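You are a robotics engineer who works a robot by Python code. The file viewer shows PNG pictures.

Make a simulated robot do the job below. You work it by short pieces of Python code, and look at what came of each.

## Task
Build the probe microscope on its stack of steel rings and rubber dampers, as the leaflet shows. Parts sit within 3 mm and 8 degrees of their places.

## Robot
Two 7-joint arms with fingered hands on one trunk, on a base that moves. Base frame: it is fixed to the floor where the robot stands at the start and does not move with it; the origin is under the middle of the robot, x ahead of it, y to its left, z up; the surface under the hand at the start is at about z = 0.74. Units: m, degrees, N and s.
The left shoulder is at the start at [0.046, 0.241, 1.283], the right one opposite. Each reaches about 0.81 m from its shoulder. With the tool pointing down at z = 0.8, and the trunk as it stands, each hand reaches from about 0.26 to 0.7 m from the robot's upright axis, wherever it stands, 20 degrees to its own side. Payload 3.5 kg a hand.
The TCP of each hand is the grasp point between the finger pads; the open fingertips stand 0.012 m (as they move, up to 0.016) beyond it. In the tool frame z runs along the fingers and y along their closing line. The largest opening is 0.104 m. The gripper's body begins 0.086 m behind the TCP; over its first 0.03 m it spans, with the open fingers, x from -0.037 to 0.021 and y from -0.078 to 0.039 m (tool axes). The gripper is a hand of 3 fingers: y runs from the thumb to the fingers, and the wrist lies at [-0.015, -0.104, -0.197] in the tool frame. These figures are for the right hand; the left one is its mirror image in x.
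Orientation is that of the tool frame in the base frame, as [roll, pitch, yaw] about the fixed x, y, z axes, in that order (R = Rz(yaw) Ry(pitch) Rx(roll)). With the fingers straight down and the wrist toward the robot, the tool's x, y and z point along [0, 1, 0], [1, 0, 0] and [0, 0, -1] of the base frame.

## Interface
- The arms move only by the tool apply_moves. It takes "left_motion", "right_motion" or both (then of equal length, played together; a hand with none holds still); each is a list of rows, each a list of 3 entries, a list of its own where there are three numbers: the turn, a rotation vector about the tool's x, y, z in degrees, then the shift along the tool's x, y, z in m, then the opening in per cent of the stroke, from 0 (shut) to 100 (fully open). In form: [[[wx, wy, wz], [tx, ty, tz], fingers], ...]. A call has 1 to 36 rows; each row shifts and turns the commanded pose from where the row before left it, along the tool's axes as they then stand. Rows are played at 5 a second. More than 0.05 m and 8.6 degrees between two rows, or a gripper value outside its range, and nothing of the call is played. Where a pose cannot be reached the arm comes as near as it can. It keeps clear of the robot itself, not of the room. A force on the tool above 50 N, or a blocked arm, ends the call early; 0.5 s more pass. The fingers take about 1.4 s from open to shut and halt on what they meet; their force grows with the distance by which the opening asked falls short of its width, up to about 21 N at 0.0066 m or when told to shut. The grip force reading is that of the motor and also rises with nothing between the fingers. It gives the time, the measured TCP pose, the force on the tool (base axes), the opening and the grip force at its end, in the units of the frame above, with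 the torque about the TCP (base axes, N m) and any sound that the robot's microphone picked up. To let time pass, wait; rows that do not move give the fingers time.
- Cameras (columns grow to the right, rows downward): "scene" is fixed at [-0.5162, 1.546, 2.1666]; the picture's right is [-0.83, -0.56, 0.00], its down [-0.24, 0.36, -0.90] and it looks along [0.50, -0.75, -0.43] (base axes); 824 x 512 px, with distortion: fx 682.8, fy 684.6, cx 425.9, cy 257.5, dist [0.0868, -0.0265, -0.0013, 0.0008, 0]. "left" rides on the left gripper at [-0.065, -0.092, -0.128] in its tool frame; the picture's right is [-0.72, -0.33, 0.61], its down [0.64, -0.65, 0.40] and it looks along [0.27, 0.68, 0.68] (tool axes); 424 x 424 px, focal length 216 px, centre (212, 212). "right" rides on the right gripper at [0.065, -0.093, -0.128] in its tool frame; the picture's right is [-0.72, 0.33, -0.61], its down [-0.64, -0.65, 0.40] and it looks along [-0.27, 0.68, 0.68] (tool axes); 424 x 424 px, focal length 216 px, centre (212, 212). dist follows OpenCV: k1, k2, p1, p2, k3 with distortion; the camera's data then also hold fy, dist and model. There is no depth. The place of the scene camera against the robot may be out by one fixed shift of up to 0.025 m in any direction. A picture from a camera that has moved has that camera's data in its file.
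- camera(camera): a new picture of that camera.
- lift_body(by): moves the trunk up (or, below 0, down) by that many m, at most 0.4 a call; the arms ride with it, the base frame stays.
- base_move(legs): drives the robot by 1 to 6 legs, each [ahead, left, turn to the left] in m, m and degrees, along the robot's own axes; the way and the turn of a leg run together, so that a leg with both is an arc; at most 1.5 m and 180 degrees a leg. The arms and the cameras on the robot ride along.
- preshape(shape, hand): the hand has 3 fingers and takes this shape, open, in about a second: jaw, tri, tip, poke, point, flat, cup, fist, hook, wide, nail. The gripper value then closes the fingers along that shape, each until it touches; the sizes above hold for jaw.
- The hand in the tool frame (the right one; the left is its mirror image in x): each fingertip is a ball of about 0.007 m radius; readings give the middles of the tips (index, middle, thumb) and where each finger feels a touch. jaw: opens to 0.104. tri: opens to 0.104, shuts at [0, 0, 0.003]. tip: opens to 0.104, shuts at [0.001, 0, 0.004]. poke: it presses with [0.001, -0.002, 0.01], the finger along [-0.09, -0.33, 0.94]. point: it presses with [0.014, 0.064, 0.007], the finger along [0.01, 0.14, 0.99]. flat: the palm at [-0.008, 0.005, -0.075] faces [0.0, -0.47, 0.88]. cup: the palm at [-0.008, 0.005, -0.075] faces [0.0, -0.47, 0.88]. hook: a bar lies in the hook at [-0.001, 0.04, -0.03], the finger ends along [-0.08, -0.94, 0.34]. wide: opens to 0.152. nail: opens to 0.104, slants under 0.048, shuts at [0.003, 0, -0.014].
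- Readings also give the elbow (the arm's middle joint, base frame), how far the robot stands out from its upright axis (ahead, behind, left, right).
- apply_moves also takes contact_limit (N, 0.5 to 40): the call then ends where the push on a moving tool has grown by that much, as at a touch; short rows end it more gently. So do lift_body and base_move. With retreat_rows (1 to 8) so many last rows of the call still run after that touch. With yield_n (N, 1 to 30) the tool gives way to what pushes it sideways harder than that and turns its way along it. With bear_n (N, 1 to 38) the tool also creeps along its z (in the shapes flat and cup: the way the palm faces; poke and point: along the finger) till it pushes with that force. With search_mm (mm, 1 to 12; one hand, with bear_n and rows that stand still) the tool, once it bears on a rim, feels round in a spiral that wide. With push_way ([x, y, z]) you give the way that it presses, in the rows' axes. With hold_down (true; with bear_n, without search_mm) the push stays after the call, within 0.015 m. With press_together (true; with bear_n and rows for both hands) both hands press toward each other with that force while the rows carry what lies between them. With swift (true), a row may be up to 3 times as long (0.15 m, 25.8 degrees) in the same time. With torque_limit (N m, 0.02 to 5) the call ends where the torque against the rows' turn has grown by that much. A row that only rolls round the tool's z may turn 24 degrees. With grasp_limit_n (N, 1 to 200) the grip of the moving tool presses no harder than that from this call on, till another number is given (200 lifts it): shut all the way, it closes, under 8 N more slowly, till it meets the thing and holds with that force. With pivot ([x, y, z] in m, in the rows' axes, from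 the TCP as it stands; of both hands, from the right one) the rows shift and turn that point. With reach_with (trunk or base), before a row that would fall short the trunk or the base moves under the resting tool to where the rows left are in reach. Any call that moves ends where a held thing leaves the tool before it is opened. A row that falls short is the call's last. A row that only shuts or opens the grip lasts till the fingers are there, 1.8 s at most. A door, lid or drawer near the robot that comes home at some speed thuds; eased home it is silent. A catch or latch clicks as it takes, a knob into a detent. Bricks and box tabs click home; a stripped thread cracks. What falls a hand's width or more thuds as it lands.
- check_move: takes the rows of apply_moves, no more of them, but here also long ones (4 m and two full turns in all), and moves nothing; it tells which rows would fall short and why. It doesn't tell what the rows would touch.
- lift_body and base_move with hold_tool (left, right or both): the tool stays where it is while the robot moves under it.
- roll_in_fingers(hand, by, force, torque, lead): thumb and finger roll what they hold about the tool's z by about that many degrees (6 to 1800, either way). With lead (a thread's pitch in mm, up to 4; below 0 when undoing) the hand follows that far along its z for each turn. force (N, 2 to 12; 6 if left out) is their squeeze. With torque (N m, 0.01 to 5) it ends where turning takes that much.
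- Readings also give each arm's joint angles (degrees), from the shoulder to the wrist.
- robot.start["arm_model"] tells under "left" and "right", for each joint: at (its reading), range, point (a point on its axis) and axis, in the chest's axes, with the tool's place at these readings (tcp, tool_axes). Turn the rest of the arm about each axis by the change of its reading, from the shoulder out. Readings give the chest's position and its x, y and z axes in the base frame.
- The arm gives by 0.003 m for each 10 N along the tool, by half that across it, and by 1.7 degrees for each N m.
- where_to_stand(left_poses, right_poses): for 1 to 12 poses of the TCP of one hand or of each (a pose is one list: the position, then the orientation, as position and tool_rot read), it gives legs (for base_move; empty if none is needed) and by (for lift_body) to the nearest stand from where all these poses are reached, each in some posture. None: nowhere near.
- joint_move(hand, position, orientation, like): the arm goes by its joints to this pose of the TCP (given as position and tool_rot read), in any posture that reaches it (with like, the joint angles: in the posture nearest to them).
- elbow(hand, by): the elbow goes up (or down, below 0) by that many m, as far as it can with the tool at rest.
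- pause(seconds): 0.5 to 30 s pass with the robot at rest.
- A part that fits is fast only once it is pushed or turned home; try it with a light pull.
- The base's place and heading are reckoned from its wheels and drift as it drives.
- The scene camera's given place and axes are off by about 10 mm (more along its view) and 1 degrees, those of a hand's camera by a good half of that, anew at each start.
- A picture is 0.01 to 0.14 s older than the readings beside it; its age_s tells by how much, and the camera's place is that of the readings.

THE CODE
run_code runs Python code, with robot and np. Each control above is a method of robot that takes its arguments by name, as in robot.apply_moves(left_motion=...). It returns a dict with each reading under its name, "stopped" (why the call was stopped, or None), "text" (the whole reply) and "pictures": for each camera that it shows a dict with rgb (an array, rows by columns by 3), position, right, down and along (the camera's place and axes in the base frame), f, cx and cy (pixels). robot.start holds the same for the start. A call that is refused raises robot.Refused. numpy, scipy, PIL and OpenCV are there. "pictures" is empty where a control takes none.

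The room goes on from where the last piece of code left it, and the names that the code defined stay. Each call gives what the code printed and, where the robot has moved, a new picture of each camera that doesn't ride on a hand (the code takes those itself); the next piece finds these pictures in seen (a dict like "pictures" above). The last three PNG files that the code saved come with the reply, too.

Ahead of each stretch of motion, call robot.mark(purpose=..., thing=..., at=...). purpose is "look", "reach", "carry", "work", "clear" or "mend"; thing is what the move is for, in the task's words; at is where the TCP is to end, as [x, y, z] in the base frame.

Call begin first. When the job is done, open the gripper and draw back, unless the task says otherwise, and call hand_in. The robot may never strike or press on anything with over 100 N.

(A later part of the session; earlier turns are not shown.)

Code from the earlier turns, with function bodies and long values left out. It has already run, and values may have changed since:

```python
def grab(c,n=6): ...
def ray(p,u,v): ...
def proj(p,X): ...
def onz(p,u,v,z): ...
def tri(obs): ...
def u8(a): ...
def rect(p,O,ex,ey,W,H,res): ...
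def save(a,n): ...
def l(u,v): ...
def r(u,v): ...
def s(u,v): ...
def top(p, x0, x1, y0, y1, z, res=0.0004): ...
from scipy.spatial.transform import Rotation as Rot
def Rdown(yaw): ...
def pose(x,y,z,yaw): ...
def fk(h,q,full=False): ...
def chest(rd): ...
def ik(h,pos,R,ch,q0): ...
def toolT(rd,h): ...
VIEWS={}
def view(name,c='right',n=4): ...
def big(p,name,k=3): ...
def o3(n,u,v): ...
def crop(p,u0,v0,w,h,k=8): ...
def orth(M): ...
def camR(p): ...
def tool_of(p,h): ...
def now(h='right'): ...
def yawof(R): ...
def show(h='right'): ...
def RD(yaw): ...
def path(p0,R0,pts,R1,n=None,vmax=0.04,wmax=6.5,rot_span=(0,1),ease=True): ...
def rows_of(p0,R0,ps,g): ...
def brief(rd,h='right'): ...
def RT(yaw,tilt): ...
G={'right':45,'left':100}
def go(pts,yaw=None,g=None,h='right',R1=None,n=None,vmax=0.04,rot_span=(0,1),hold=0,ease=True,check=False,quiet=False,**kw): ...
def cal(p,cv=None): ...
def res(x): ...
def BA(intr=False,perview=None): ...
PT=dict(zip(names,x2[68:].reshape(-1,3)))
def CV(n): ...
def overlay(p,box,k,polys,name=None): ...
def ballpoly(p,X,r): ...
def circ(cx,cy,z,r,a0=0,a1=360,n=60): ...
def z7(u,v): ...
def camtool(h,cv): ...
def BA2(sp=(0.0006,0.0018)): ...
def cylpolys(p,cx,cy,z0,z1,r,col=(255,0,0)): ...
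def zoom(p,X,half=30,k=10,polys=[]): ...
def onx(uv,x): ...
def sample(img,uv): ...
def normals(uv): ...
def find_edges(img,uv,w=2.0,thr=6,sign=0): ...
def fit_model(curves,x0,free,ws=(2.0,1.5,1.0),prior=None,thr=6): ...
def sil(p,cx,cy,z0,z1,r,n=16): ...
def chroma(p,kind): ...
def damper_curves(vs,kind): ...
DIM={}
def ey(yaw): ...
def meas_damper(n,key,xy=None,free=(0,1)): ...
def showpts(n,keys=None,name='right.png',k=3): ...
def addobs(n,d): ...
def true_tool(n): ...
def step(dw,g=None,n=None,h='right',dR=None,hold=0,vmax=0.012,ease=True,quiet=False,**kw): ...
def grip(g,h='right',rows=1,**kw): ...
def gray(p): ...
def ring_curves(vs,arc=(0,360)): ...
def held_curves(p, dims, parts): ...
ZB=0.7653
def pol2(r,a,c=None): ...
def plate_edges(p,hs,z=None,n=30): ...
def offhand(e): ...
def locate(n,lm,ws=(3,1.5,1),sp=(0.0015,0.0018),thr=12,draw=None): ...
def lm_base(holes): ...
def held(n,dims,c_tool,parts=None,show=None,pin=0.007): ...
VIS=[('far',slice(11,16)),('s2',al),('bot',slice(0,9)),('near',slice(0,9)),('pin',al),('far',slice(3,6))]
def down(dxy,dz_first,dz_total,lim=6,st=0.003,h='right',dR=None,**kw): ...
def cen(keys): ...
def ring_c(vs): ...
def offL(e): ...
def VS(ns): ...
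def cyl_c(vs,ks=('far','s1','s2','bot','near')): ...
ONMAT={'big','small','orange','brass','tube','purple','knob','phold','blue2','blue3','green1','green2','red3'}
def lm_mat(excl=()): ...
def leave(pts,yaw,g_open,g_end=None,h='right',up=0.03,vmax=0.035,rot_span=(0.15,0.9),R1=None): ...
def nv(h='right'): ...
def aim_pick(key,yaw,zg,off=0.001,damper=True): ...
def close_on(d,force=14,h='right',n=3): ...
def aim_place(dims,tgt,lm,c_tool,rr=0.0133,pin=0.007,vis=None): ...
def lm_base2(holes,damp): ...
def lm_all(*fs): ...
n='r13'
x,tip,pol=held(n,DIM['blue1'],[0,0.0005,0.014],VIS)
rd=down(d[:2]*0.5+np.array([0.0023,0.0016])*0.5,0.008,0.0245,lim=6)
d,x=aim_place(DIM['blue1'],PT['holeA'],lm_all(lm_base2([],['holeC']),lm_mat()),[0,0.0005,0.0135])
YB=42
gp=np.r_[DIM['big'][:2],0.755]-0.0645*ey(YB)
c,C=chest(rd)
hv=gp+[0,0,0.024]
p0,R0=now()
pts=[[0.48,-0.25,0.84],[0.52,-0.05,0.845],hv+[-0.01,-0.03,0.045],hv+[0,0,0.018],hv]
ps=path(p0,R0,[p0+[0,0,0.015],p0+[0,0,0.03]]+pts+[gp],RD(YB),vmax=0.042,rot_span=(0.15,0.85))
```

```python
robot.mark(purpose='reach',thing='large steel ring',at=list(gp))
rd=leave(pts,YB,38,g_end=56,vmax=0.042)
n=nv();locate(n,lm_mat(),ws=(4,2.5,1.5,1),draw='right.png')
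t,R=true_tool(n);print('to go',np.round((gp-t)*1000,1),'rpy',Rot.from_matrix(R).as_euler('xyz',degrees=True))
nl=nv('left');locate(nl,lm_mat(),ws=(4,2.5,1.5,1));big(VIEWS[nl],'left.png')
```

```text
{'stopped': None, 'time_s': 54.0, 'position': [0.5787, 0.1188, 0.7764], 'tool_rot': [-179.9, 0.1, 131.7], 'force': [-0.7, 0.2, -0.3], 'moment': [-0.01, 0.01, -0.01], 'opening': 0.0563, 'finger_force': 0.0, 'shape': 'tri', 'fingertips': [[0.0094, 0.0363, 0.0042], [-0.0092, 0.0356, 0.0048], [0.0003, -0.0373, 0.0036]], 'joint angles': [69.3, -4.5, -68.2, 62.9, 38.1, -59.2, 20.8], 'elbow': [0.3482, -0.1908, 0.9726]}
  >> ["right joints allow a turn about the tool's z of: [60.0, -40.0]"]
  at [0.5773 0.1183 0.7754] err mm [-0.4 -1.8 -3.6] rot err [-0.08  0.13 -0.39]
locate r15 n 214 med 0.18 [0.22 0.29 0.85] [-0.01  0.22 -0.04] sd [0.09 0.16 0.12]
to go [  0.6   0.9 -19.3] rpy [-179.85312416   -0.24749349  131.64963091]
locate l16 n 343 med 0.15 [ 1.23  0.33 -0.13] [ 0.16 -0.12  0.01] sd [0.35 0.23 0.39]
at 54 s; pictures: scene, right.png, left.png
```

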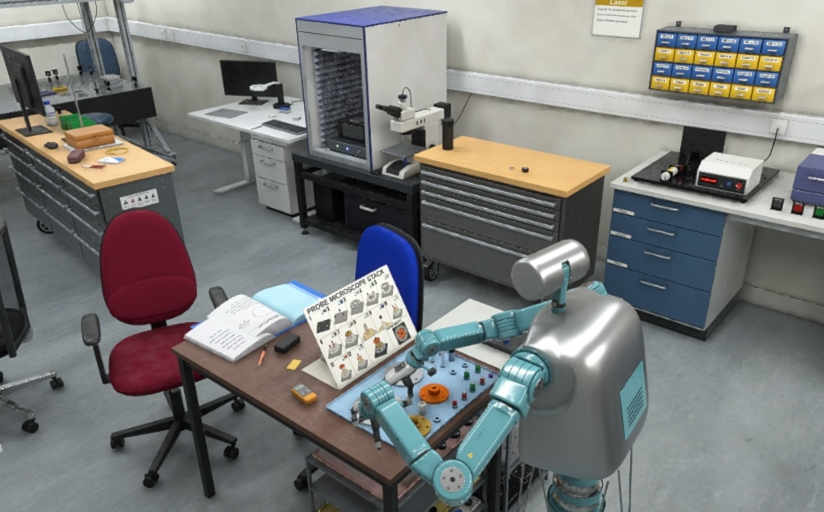

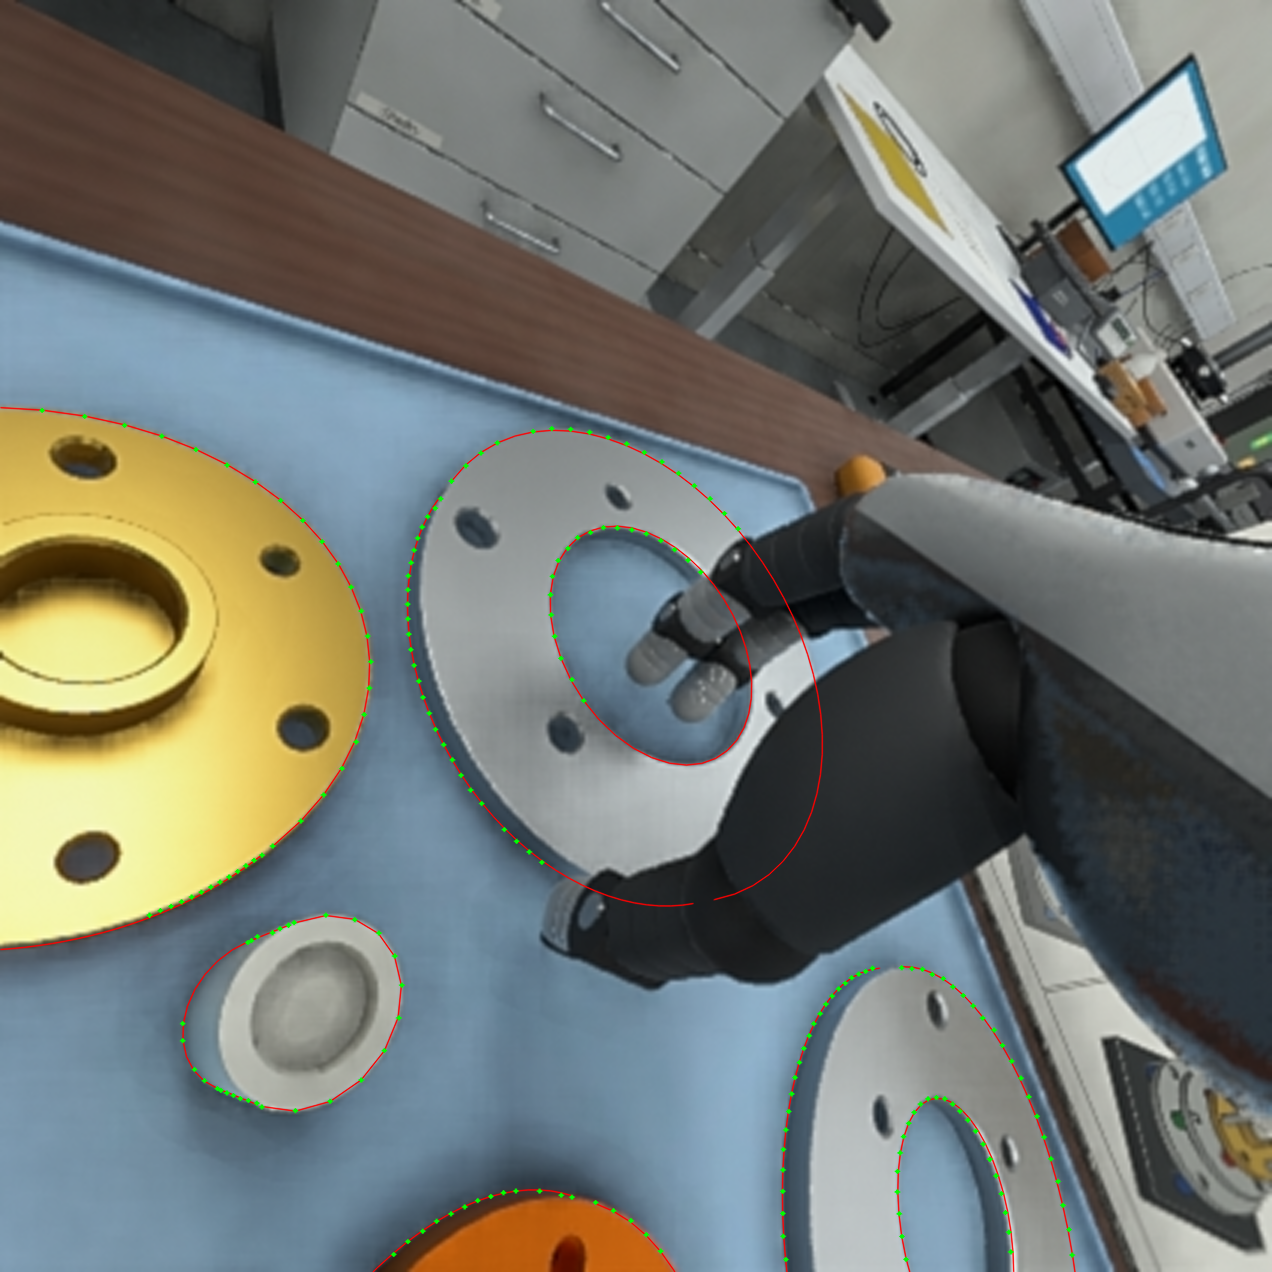

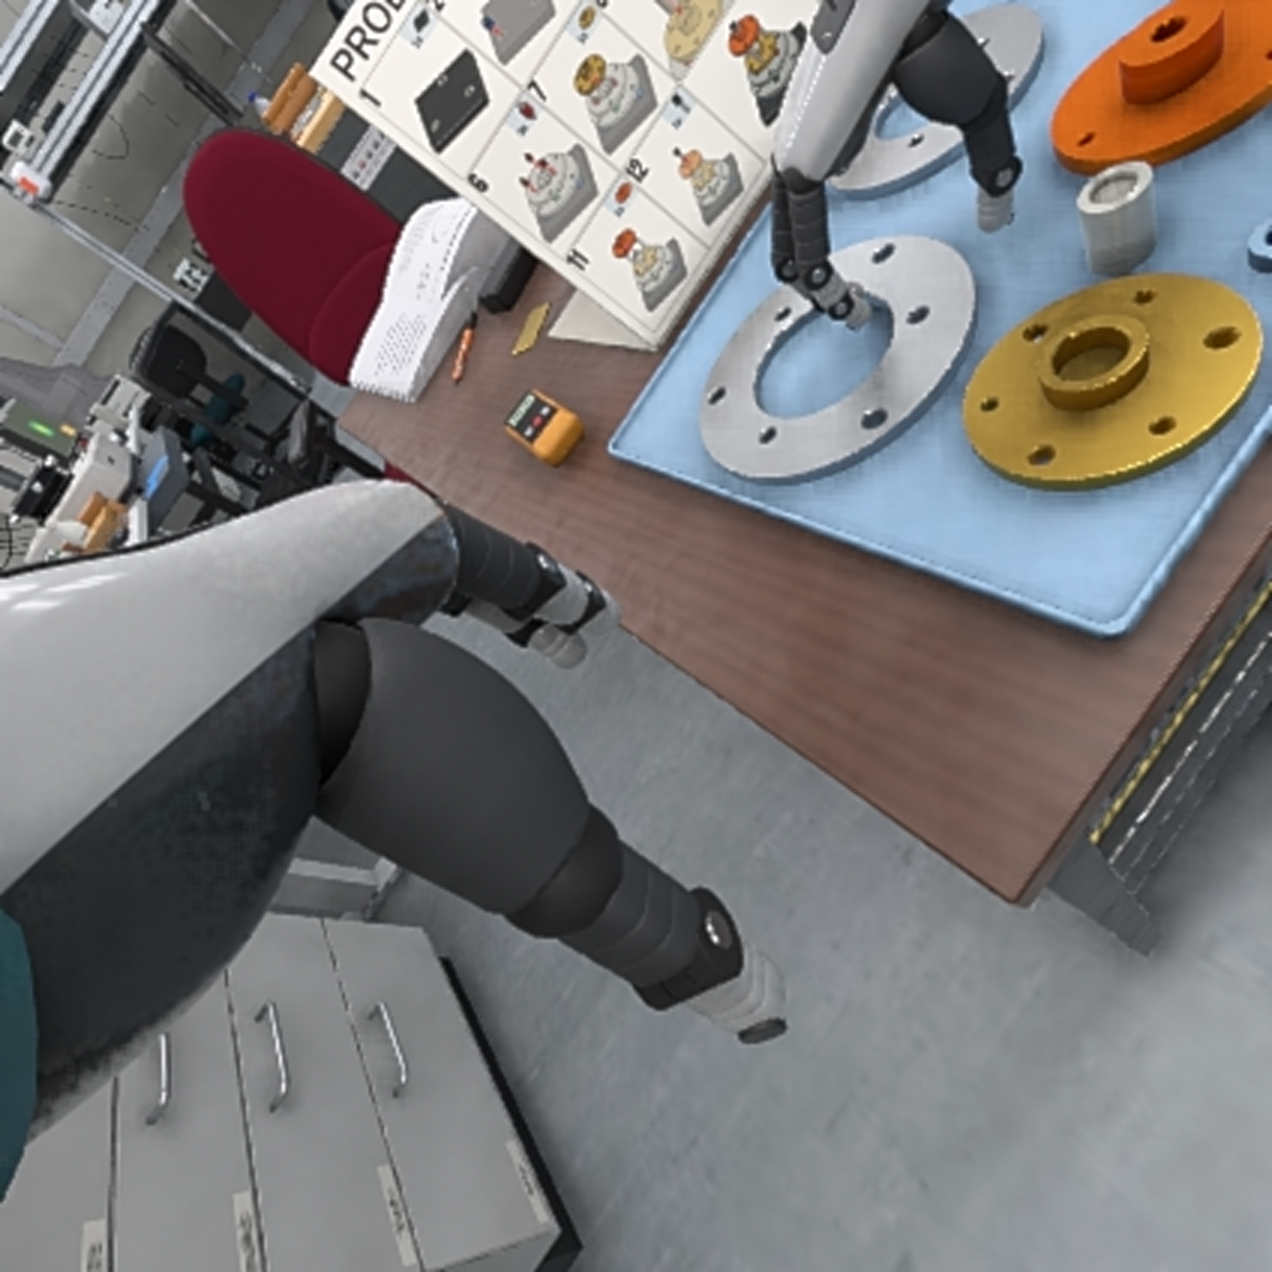

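```python
G['right']=51
rd=down([0.0006,0.0009],0.012,0.0235,lim=3,st=0.002)
n=nv();locate(n,lm_mat());t,R=true_tool(n);print('true',np.round(t,4))
nl=nv('left');a=crop(VIEWS[nl],230,30,130,130,6)
rd=grip(0,grasp_limit_n=200,rows=2)
rd=robot.pause(seconds=1.0);brief(rd)
n=nv();nl=nv('left');save(np.hstack([a,crop(VIEWS[nl],230,30,130,130,6)]),'left.png');save(crop(VIEWS[n],130,130,200,200,5),'right.png')
```

```text
{'stopped': "stopped in row 8 (right hand): the force on the tool changed by as much as was asked; the commanded pose now lies on the row's line, as far along as the tool got", 'time_s': 56.2, 'position': [0.58, 0.1189, 0.7567], 'tool_rot': [-180.0, 0.0, 131.5], 'force': [0.2, 0.8, 0.4], 'moment': [0.01, -0.03, -0.01], 'opening': 0.0531, 'finger_force': 0.0, 'shape': 'tri', 'fingertips': [[0.0091, 0.033, 0.0036], [-0.0083, 0.0344, 0.0046], [-0.0009, -0.0336, 0.0024]], 'touch': [None, [-0.0136, 0.0329, 0.0128], None], 'joint angles': [75.1, -3.5, -81.6, 59.6, 46.3, -51.0, 27.0], 'elbow': [0.3635, -0.1947, 0.9925]}
  >> ["right joints allow a turn about the tool's z of: [60.0, -40.0]", "stopped in row 8 (right hand): the force on the tool changed by as much as was asked; the commanded pose now lies on the row's line, as far along as the tool got"]
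  moved mm [  1.3   0.9 -17.6] at [0.5786 0.1191 0.7579]
locate r17 n 204 med 0.18 [-0.09  0.18  1.82] [ 0.02  0.17 -0.13] sd [0.08 0.11 0.1 ]
true [0.5785 0.1197 0.7558]
{'stopped': None, 'time_s': 57.6, 'position': [0.58, 0.1189, 0.7565], 'tool_rot': [-180.0, 0.0, 131.5], 'force': [1.5, 0.8, 0.4], 'mean force': [0.65, 0.61, 0.54], 'moment': [0.01, -0.03, -0.02], 'opening': 0.0362, 'finger_force': 20.8, 'shape': 'tri', 'fingertips': [[0.0088, 0.0246, 0.0039], [-0.0078, 0.0252, 0.0041], [-0.0008, -0.0253, 0.003]], 'touch': [[0.0103, 0.0201, 0.0033], [-0.0091, 0.021, 0.0041], [0.0007, -0.0203, 0.0031]], 'joint angles': [75.0, -3.5, -81.5, 59.6, 46.3, -51.0, 27.0], 'elbow': [0.3635, -0.1947, 0.9925]}
  >> ["right joints allow a turn about the tool's z of: [60.0, -40.0]"]
{'stopped': None, 'time_s': 58.6, 'position': [0.5801, 0.1191, 0.7565], 'tool_rot': [-179.7, 0.1, 131.7], 'force': [1.1, 0.4, 0.1], 'mean force': [1.27, 0.43, 0.21], 'moment': [-0.02, 0.04, -0.02], 'opening': 0.0354, 'finger_force': 20.8, 'shape': 'tri', 'fingertips': [[0.0088, 0.0246, 0.0039], [-0.0091, 0.0251, 0.0037], [-0.0008, -0.0253, 0.003]], 'touch': [[0.0104, 0.0202, 0.0039], [-0.0098, 0.0208, 0.0039], [0.0013, -0.0218, 0.0037]], 'joint angles': [75.1, -3.6, -81.5, 59.5, 46.4, -51.0, 26.9], 'elbow': [0.3641, -0.1944, 0.9949]}
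at 59 s; pictures: scene, left.png, right.png
```

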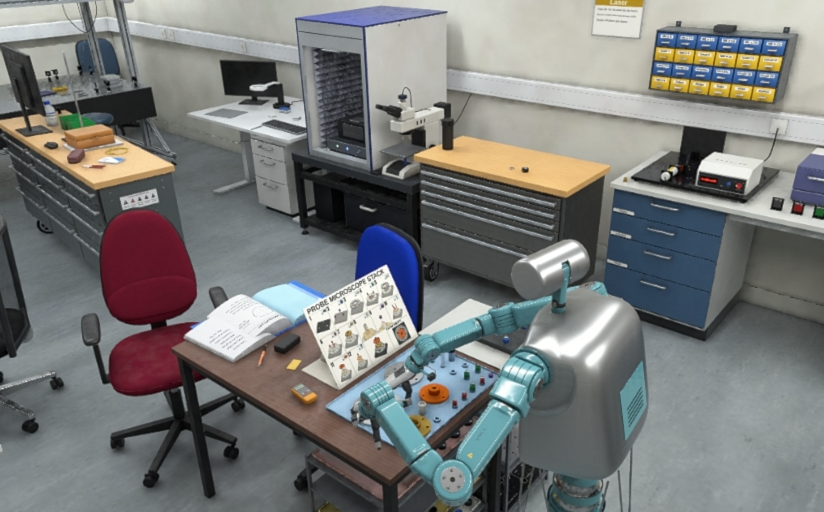

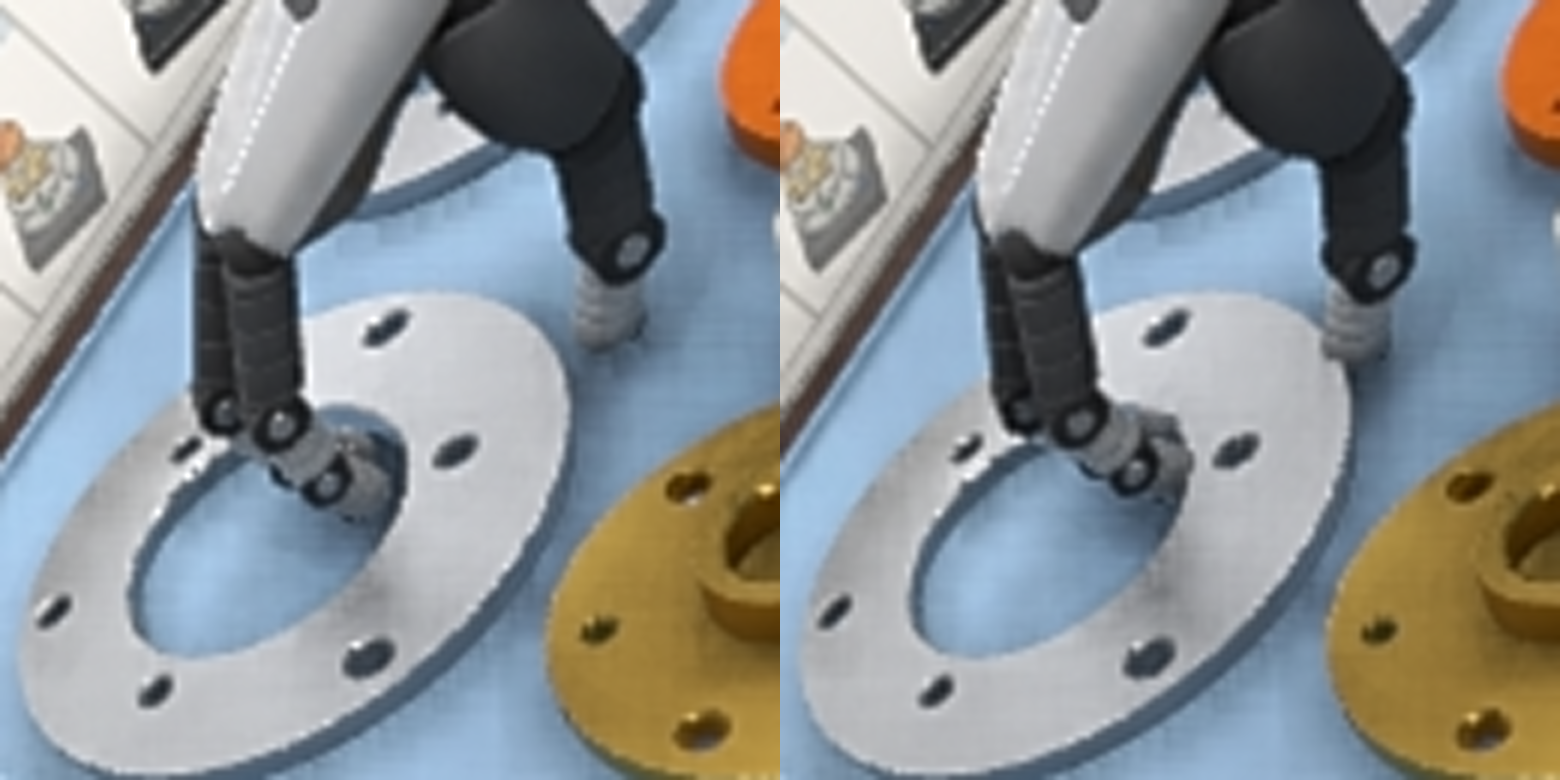

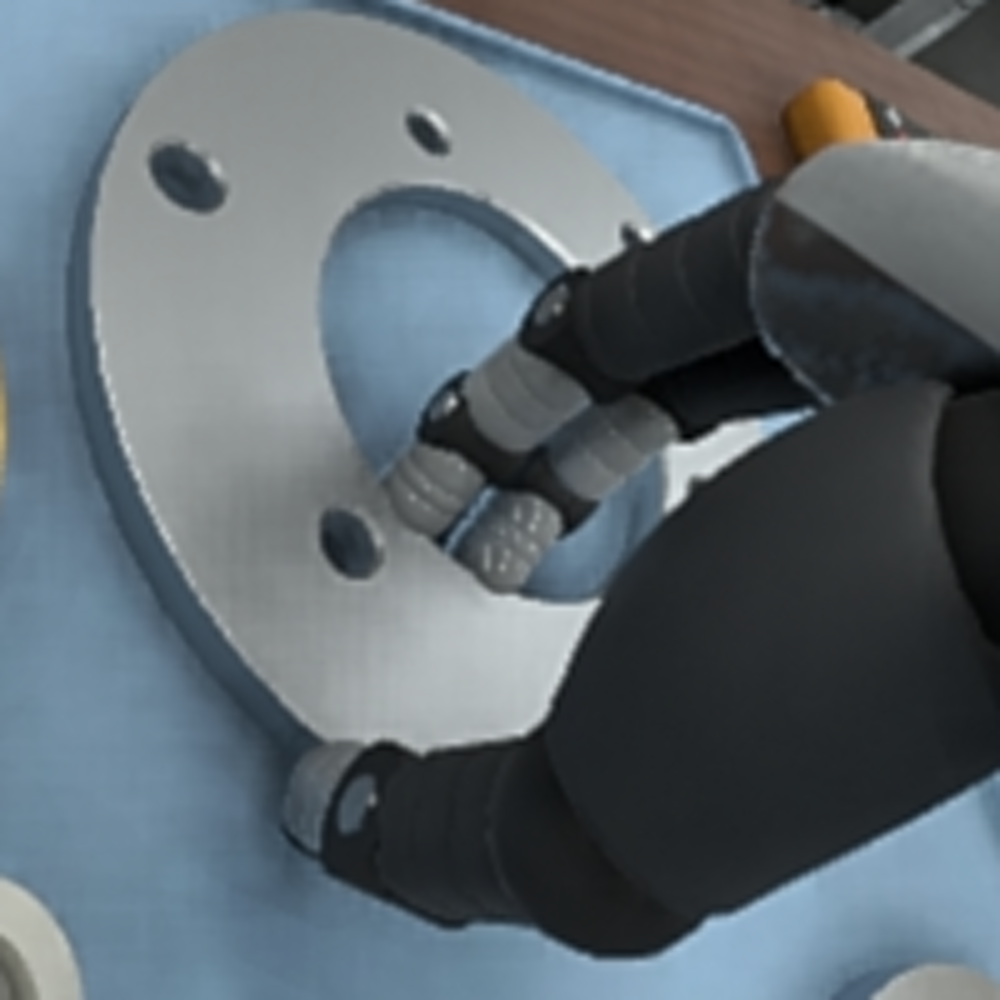

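```python
robot.mark(purpose='carry',thing='large steel ring',at=[0.412,-0.458,0.795])
rd=step([[0,0,0.010]],n=4,hold=3)
def ring_pose(ns,dims,x0,holes=None,draw=None,prior=None):
    """x: top centre xyz, tilt rx, ry, spin"""
    th=dims[3]-dims[2];ro,ri=dims[4:6]
    def cu(x):
        Rr=Rot.from_rotvec([x[3],x[4],0]).as_matrix()@Rot.from_rotvec([0,0,x[5]]).as_matrix();c=x[:3];out=[]
        for p,mf in VS(ns):
            q={'position':Rr.T@(p['position']-c)}
            S_=sil(q,0,0,-th,0,ro,50)
            cs=[S_['far'],S_['bot']]+([circ(0,0,0,ri,n=60)] if ri>0.001 else [])
            for (hr,ha,r_) in (holes or []): cs.append(circ(*pol2(hr,ha,np.zeros(2)),0,r_,n=16))
            out+=[(p,p['rgb'],X@Rr.T+c,0,mf) for X in cs]
        return out
    fr=range(6) if holes else range(5)
    x,st_,E=fit_model(cu,x0,fr,ws=(5,3,2,1.2,1),thr=10,prior=np.array([.005]*3+[.1]*3)[:len(fr)] if prior is None else prior)
    print('ring',np.round(x[:3],4),'tilt',np.round(np.degrees(x[3:5]),2),'spin',np.round(np.degrees(x[5]),2),st_)
    if draw:
        ims=[];cs=cu(x);m=len(cs)//len(ns)
        for j,n in enumerate(ns):
            p=cs[j*m][0];pol=[(proj(p,c_[2]),(255,0,0)) for c_ in cs[j*m:(j+1)*m]]
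            for e,nr,ok in E[j*m:(j+1)*m]: pol+=[(q,(0,255,0)) for q in e[ok]]
            ims.append(zoom(p,x[:3],110,4 if len(ns)>1 else 6,pol))
        save(np.hstack(ims),draw)
    return x
HB=[(0.072,a,0.0068) for a in (-93.3,26.7,146.7)]+[(0.057,a,0.0058) for a in (-33.3,86.7,-153.3)]
n=nv();nl=nv('left');ONMAT.discard('big');locate(n,lm_mat());locate(nl,lm_mat())
x=ring_pose([nl],DIM['big'],np.r_[DIM['big'][:2],0.758,0,0,0],HB,'left.png')
x=ring_pose([n],DIM['big'],x,HB,'right.png')
print(true_tool(n)[0])
```

```text
{'stopped': 'stopped in row 7 (right hand): the held thing left the tool; the commanded pose is now the measured one', 'time_s': 60.8, 'position': [0.5801, 0.1196, 0.7702], 'tool_rot': [-179.8, 0.1, 131.7], 'force': [-0.5, -0.2, -0.3], 'mean force': [0.44, 0.04, -5.13], 'moment': [0.01, 0.01, 0.02], 'opening': 0.0108, 'finger_force': 0.0, 'shape': 'tri', 'fingertips': [[0.0083, 0.0132, 0.0038], [-0.0081, 0.0132, 0.0039], [0.0, -0.0135, 0.0032]], 'joint angles': [77.6, -2.9, -83.6, 61.1, 48.6, -51.4, 28.7], 'elbow': [0.3713, -0.196, 1.0023]}
  >> ["right joints allow a turn about the tool's z of: [60.0, -40.0]", 'stopped in row 7 (right hand): the held thing left the tool; the commanded pose is now the measured one']
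  at [0.5788 0.1199 0.7702] err mm [0.  0.5 2.5] rot err [-0.05 -0.06  0.13]
locate r21 n 152 med 0.16 [-0.14  0.07  1.08] [-0.13  0.26 -0.  ] sd [0.09 0.16 0.12]
locate l22 n 242 med 0.14 [ 0.06 -0.91 -0.59] [-0.02  0.12 -0.02] sd [0.45 0.28 0.56]
ring [0.6272 0.162  0.7542] tilt [2.53 3.5 ] spin 0.44 (204, 0.34)
ring [0.6261 0.1631 0.7546] tilt [-2.04  4.46] spin -0.09 (81, 0.17)
[0.57863495 0.12040662 0.76881302]
at 61 s; pictures: scene, left.png, right.png
```

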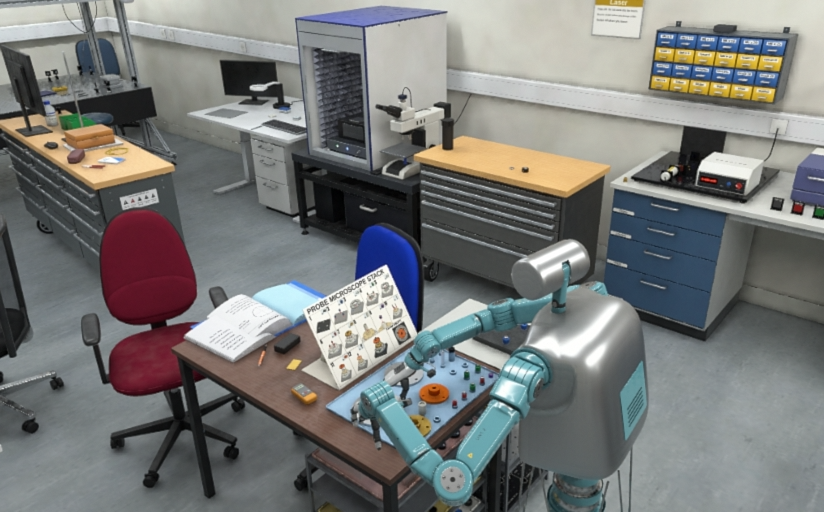

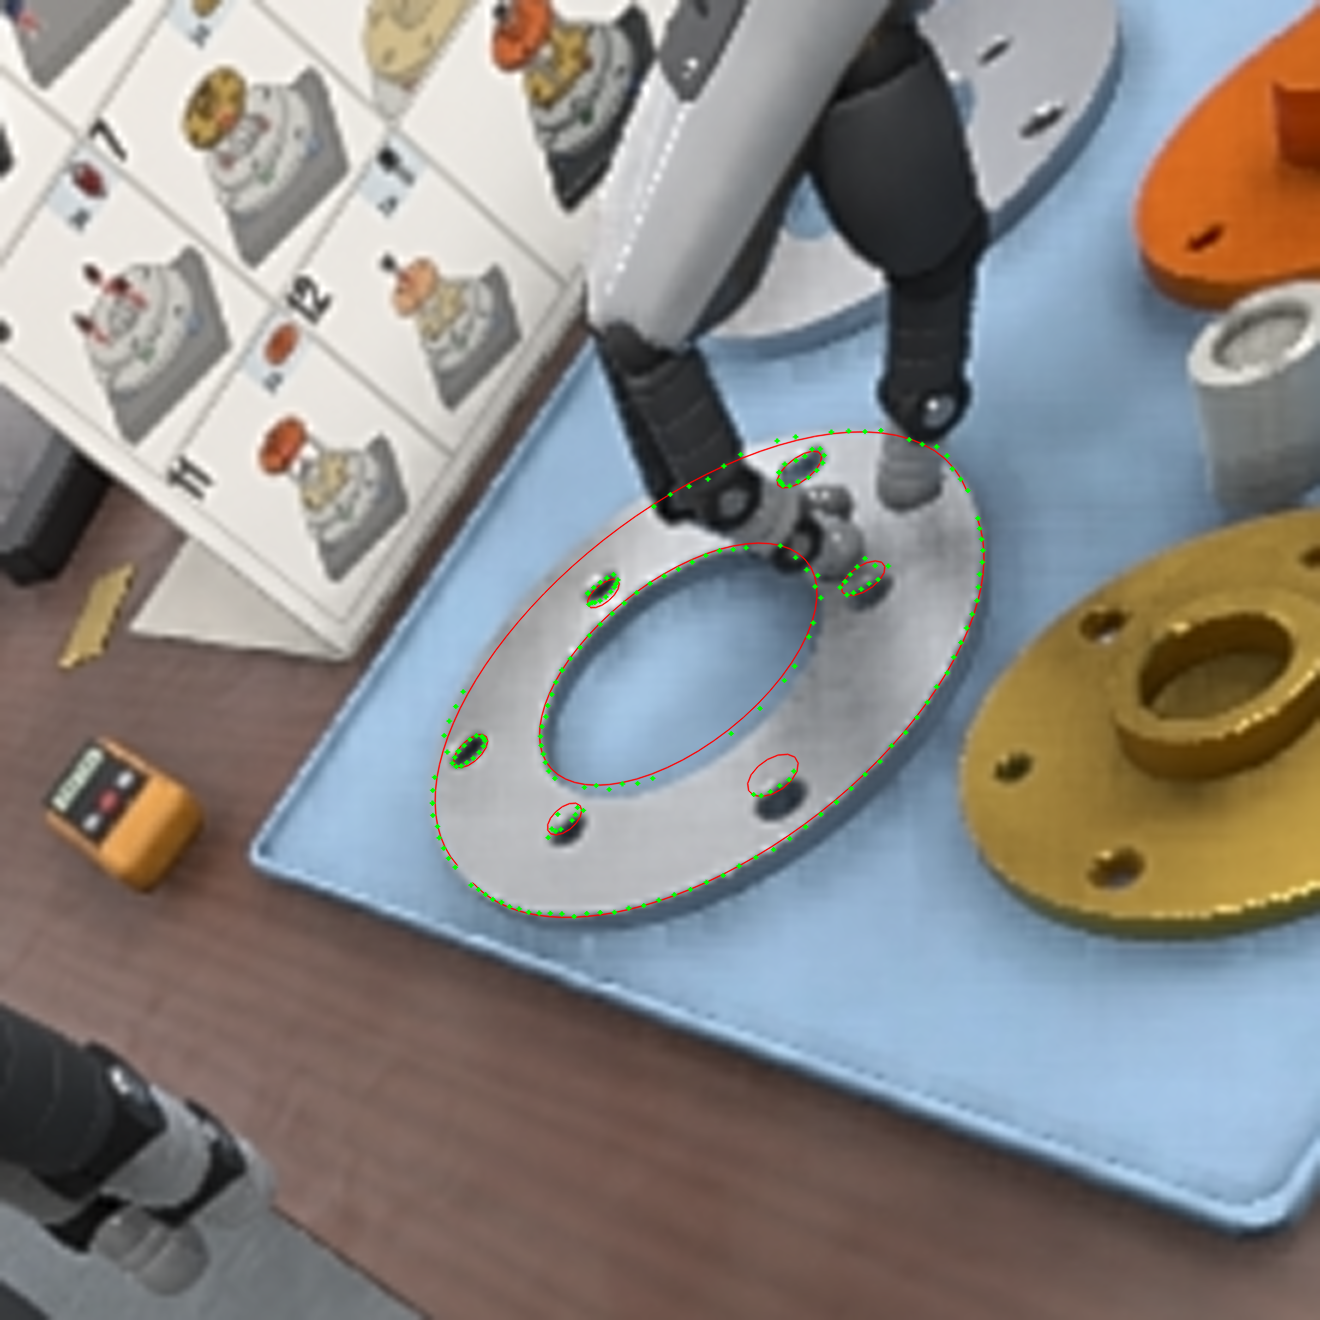

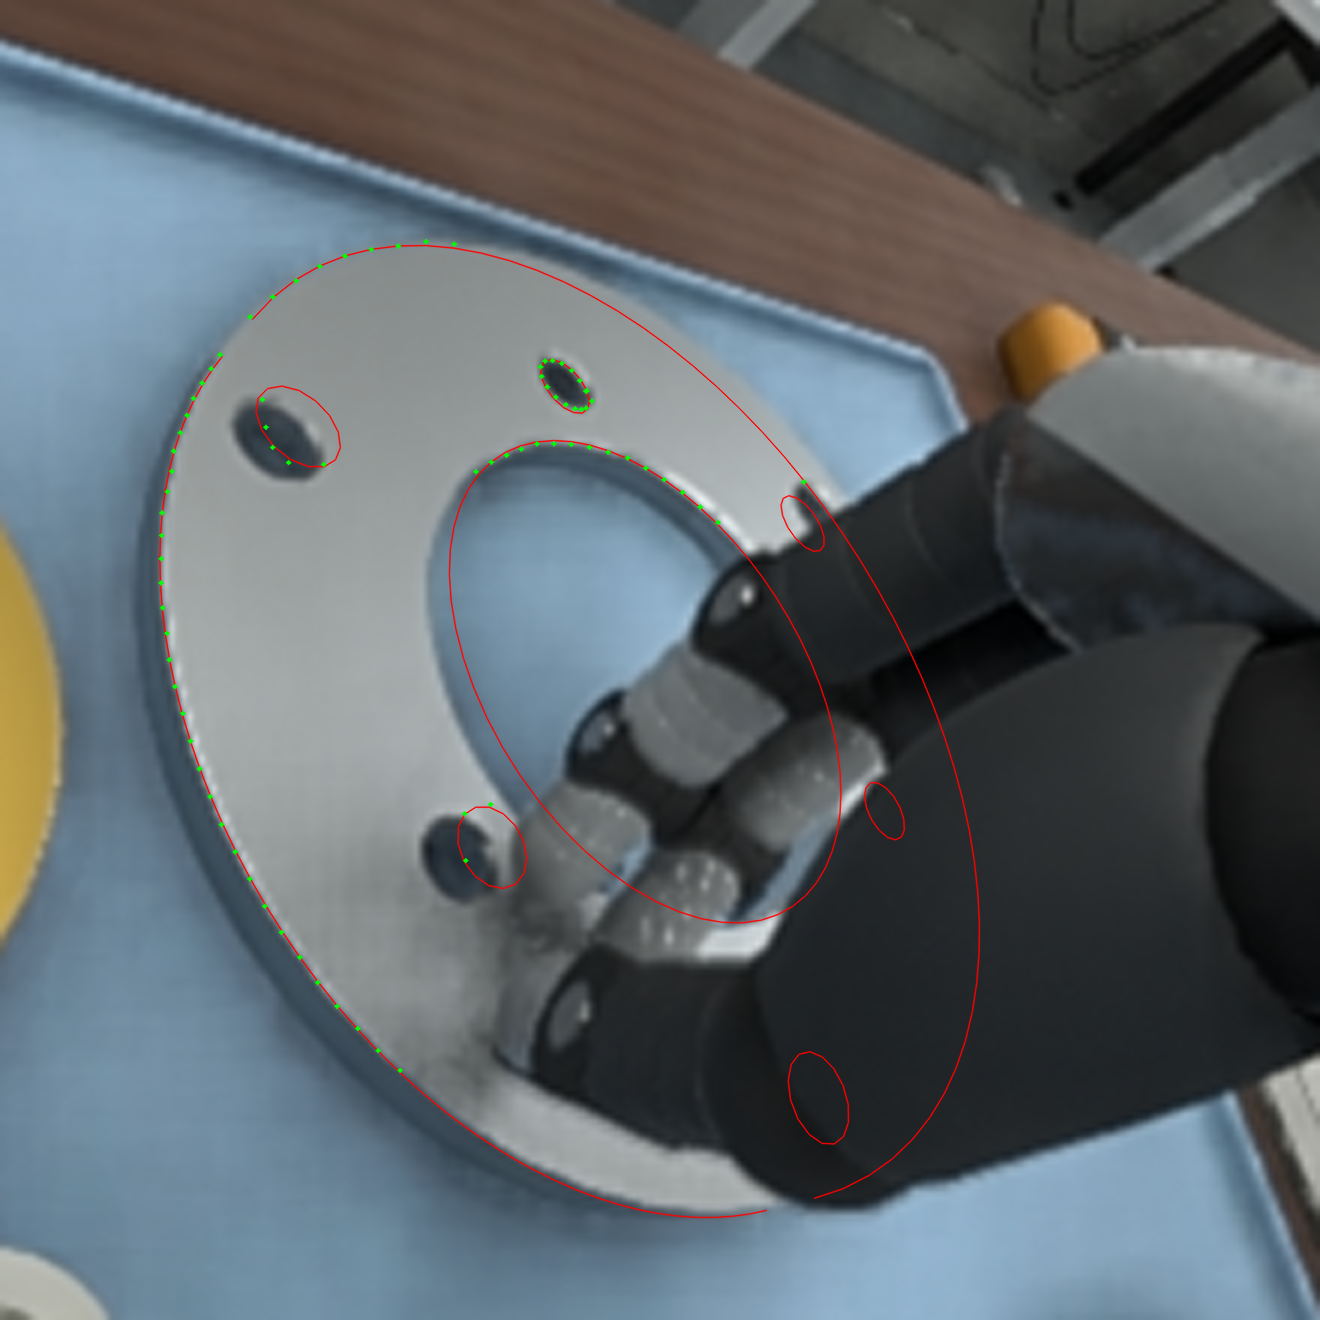

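```python
xb=ring_pose([nl,n],DIM['big'],np.r_[DIM['big'][:2],0.7525,0,0,0],HB,'left.png',prior=np.array([.003]*3+[.005,.005,.05]))
c,C=chest(rd);print(c)
for fw,dz in [(0.02,0),(0.04,0),(0.02,-0.05)]:
    cc=c+[fw-dz*0.3,0.163,dz]
    for z in [0.755,0.84]:
        for h,s_ in [('right',-1),('left',1)]:
            q,e,el=ik(h,[0.6256,0.163+s_*0.0645,z],RD(-90*s_),(cc,C),np.array([50,40,-20,70,70,-70,-50.]))
            print(fw,dz,z,h,np.round(q),round(e,1),np.round(el,2))
print('cabinet corner',onz(CV('l0'),517/3,1040/3,0),onz(CV('l0'),360/3,1130/3,0))
```

```text
ring [0.6253 0.1636 0.7532] tilt [-0.02 -0.37] spin -0.5 (361, 0.23)
[ 7.1700e-02 -2.0000e-04  1.1273e+00]
0.02 0 0.755 right [ 67.   5. -36.  43.  67. -79. -73.] 0.0 [ 0.37 -0.09  0.97]
0.02 0 0.755 left [ 67.   5. -36.  43.  67. -79. -73.] 0.0 [0.37 0.41 0.97]
0.02 0 0.84 right [ 71.   8. -37.  55.  70. -87. -62.] 0.0 [ 0.38 -0.1   0.99]
0.02 0 0.84 left [ 71.   8. -37.  55.  70. -87. -62.] 0.0 [0.38 0.43 0.99]
0.04 0 0.755 right [ 62.   9. -38.  55.  68. -80. -67.] 0.0 [ 0.38 -0.11  0.95]
0.04 0 0.755 left [ 62.   9. -38.  54.  68. -80. -67.] 0.0 [0.38 0.43 0.95]
0.04 0 0.84 right [ 68.  11. -38.  64.  70. -88. -57.] 0.0 [ 0.39 -0.12  0.98]
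0.04 0 0.84 left [ 68.  11. -38.  64.  70. -88. -57.] 0.0 [0.39 0.45 0.98]
0.02 -0.05 0.755 right [ 66.  10. -38.  59.  69. -85. -62.] 0.0 [ 0.38 -0.11  0.92]
0.02 -0.05 0.755 left [ 66.  10. -38.  59.  69. -85. -62.] 0.0 [0.38 0.44 0.92]
0.02 -0.05 0.84 right [ 73.  11. -37.  65.  72. -92. -54.] 0.0 [ 0.4  -0.12  0.95]
0.02 -0.05 0.84 left [ 73.  11. -37.  65.  72. -92. -54.] 0.0 [0.4  0.44 0.95]
cabinet corner [0.84660773 1.22000299 0.        ] [0.89621999 1.81025734 0.        ]
at 61 s; pictures: left.png
```

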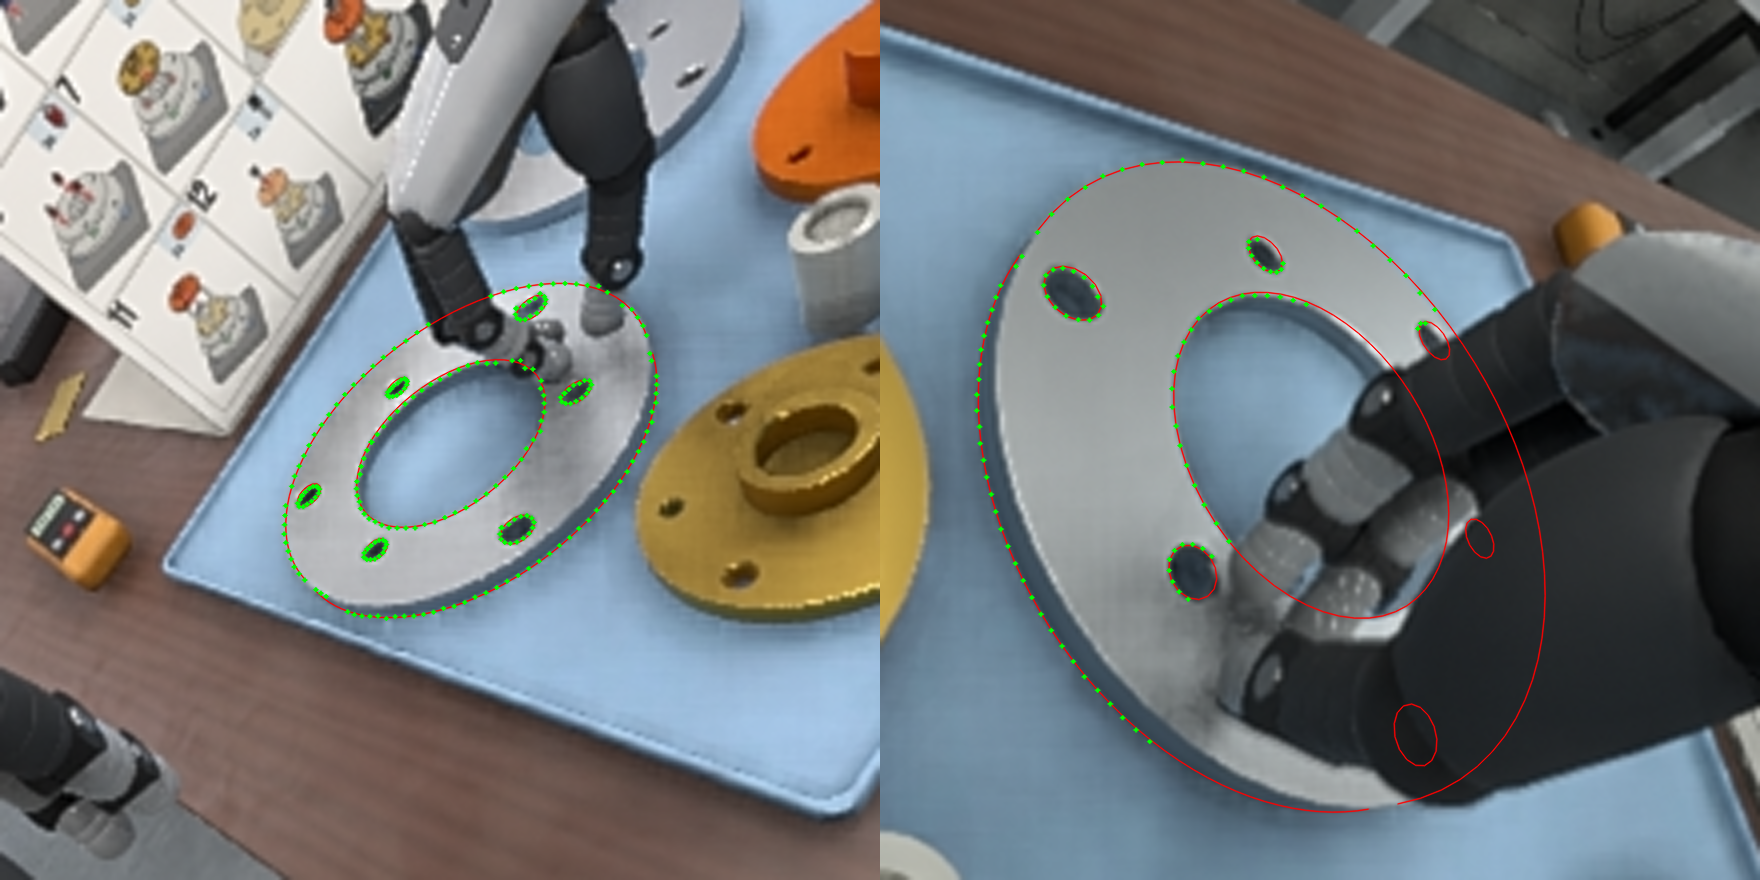

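```python
DIM['big'][:2]=[0.6255,0.1634];ONMAT.add('big')
robot.mark(purpose='mend',thing='large steel ring',at=[0.60,0.105,0.80])
G['right']=12
rd=go([[0.583,0.118,0.787],[0.595,0.108,0.80]],yaw=52,g=46,vmax=0.015)
nl0=nv('left')
rd=robot.preshape(shape='nail',hand='right');brief(rd)
rd=grip(42)
n=nv();nl=nv('left')
save(np.hstack([crop(VIEWS[k],230,0,130,130,6) for k in (nl0,nl)]),'left.png');save(crop(VIEWS[n],150,150,200,200,5),'right.png')
```

```text
{'stopped': None, 'time_s': 62.4, 'position': [0.5947, 0.108, 0.8005], 'tool_rot': [180.0, 0.1, 142.3], 'force': [0.8, 0.2, 0.2], 'moment': [-0.04, 0.0, 0.01], 'opening': 0.0461, 'finger_force': 0.2, 'shape': 'tri', 'fingertips': [[0.0089, 0.031, 0.0038], [-0.0088, 0.0305, 0.0048], [0.0003, -0.0314, 0.0019]], 'joint angles': [81.9, -1.0, -82.3, 58.4, 63.9, -49.5, 8.5], 'elbow': [0.3775, -0.2076, 1.0272]}
  >> ["right joints allow a turn about the tool's z of: [70.0, -30.0]"]
  at [0.5945 0.1087 0.8015] err mm [-0.5  0.7  1.5] rot err [ 0.06 -0.07  0.26]
{'stopped': None, 'time_s': 63.3, 'position': [0.5949, 0.1078, 0.8005], 'tool_rot': [180.0, 0.2, 142.2], 'force': [-1.0, -0.2, -0.8], 'moment': [0.01, -0.01, 0.03], 'opening': 0.0978, 'finger_force': 0.1, 'shape': 'nail', 'fingertips': [[0.0012, 0.0578, 0.0031], [-0.0096, -0.0039, -0.0453], [-0.0009, -0.0579, 0.0023]], 'joint angles': [81.9, -1.0, -82.4, 58.4, 63.8, -49.5, 8.6], 'elbow': [0.3775, -0.2076, 1.0272]}
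{'stopped': None, 'time_s': 65.2, 'position': [0.5948, 0.1079, 0.8005], 'tool_rot': [180.0, 0.2, 142.2], 'force': [0.3, 0.6, -0.4], 'mean force': [-0.08, -0.1, 0.0], 'moment': [0.01, 0.0, 0.01], 'opening': 0.0416, 'finger_force': 0.0, 'shape': 'nail', 'fingertips': [[0.0017, 0.0273, -0.0144], [-0.0091, -0.0036, -0.0468], [0.0005, -0.0291, -0.0143]], 'joint angles': [81.9, -1.0, -82.4, 58.4, 63.8, -49.6, 8.6], 'elbow': [0.3775, -0.2076, 1.0272]}
  >> ["right joints allow a turn about the tool's z of: [70.0, -30.0]"]
at 65 s; pictures: scene, left.png, right.png
```

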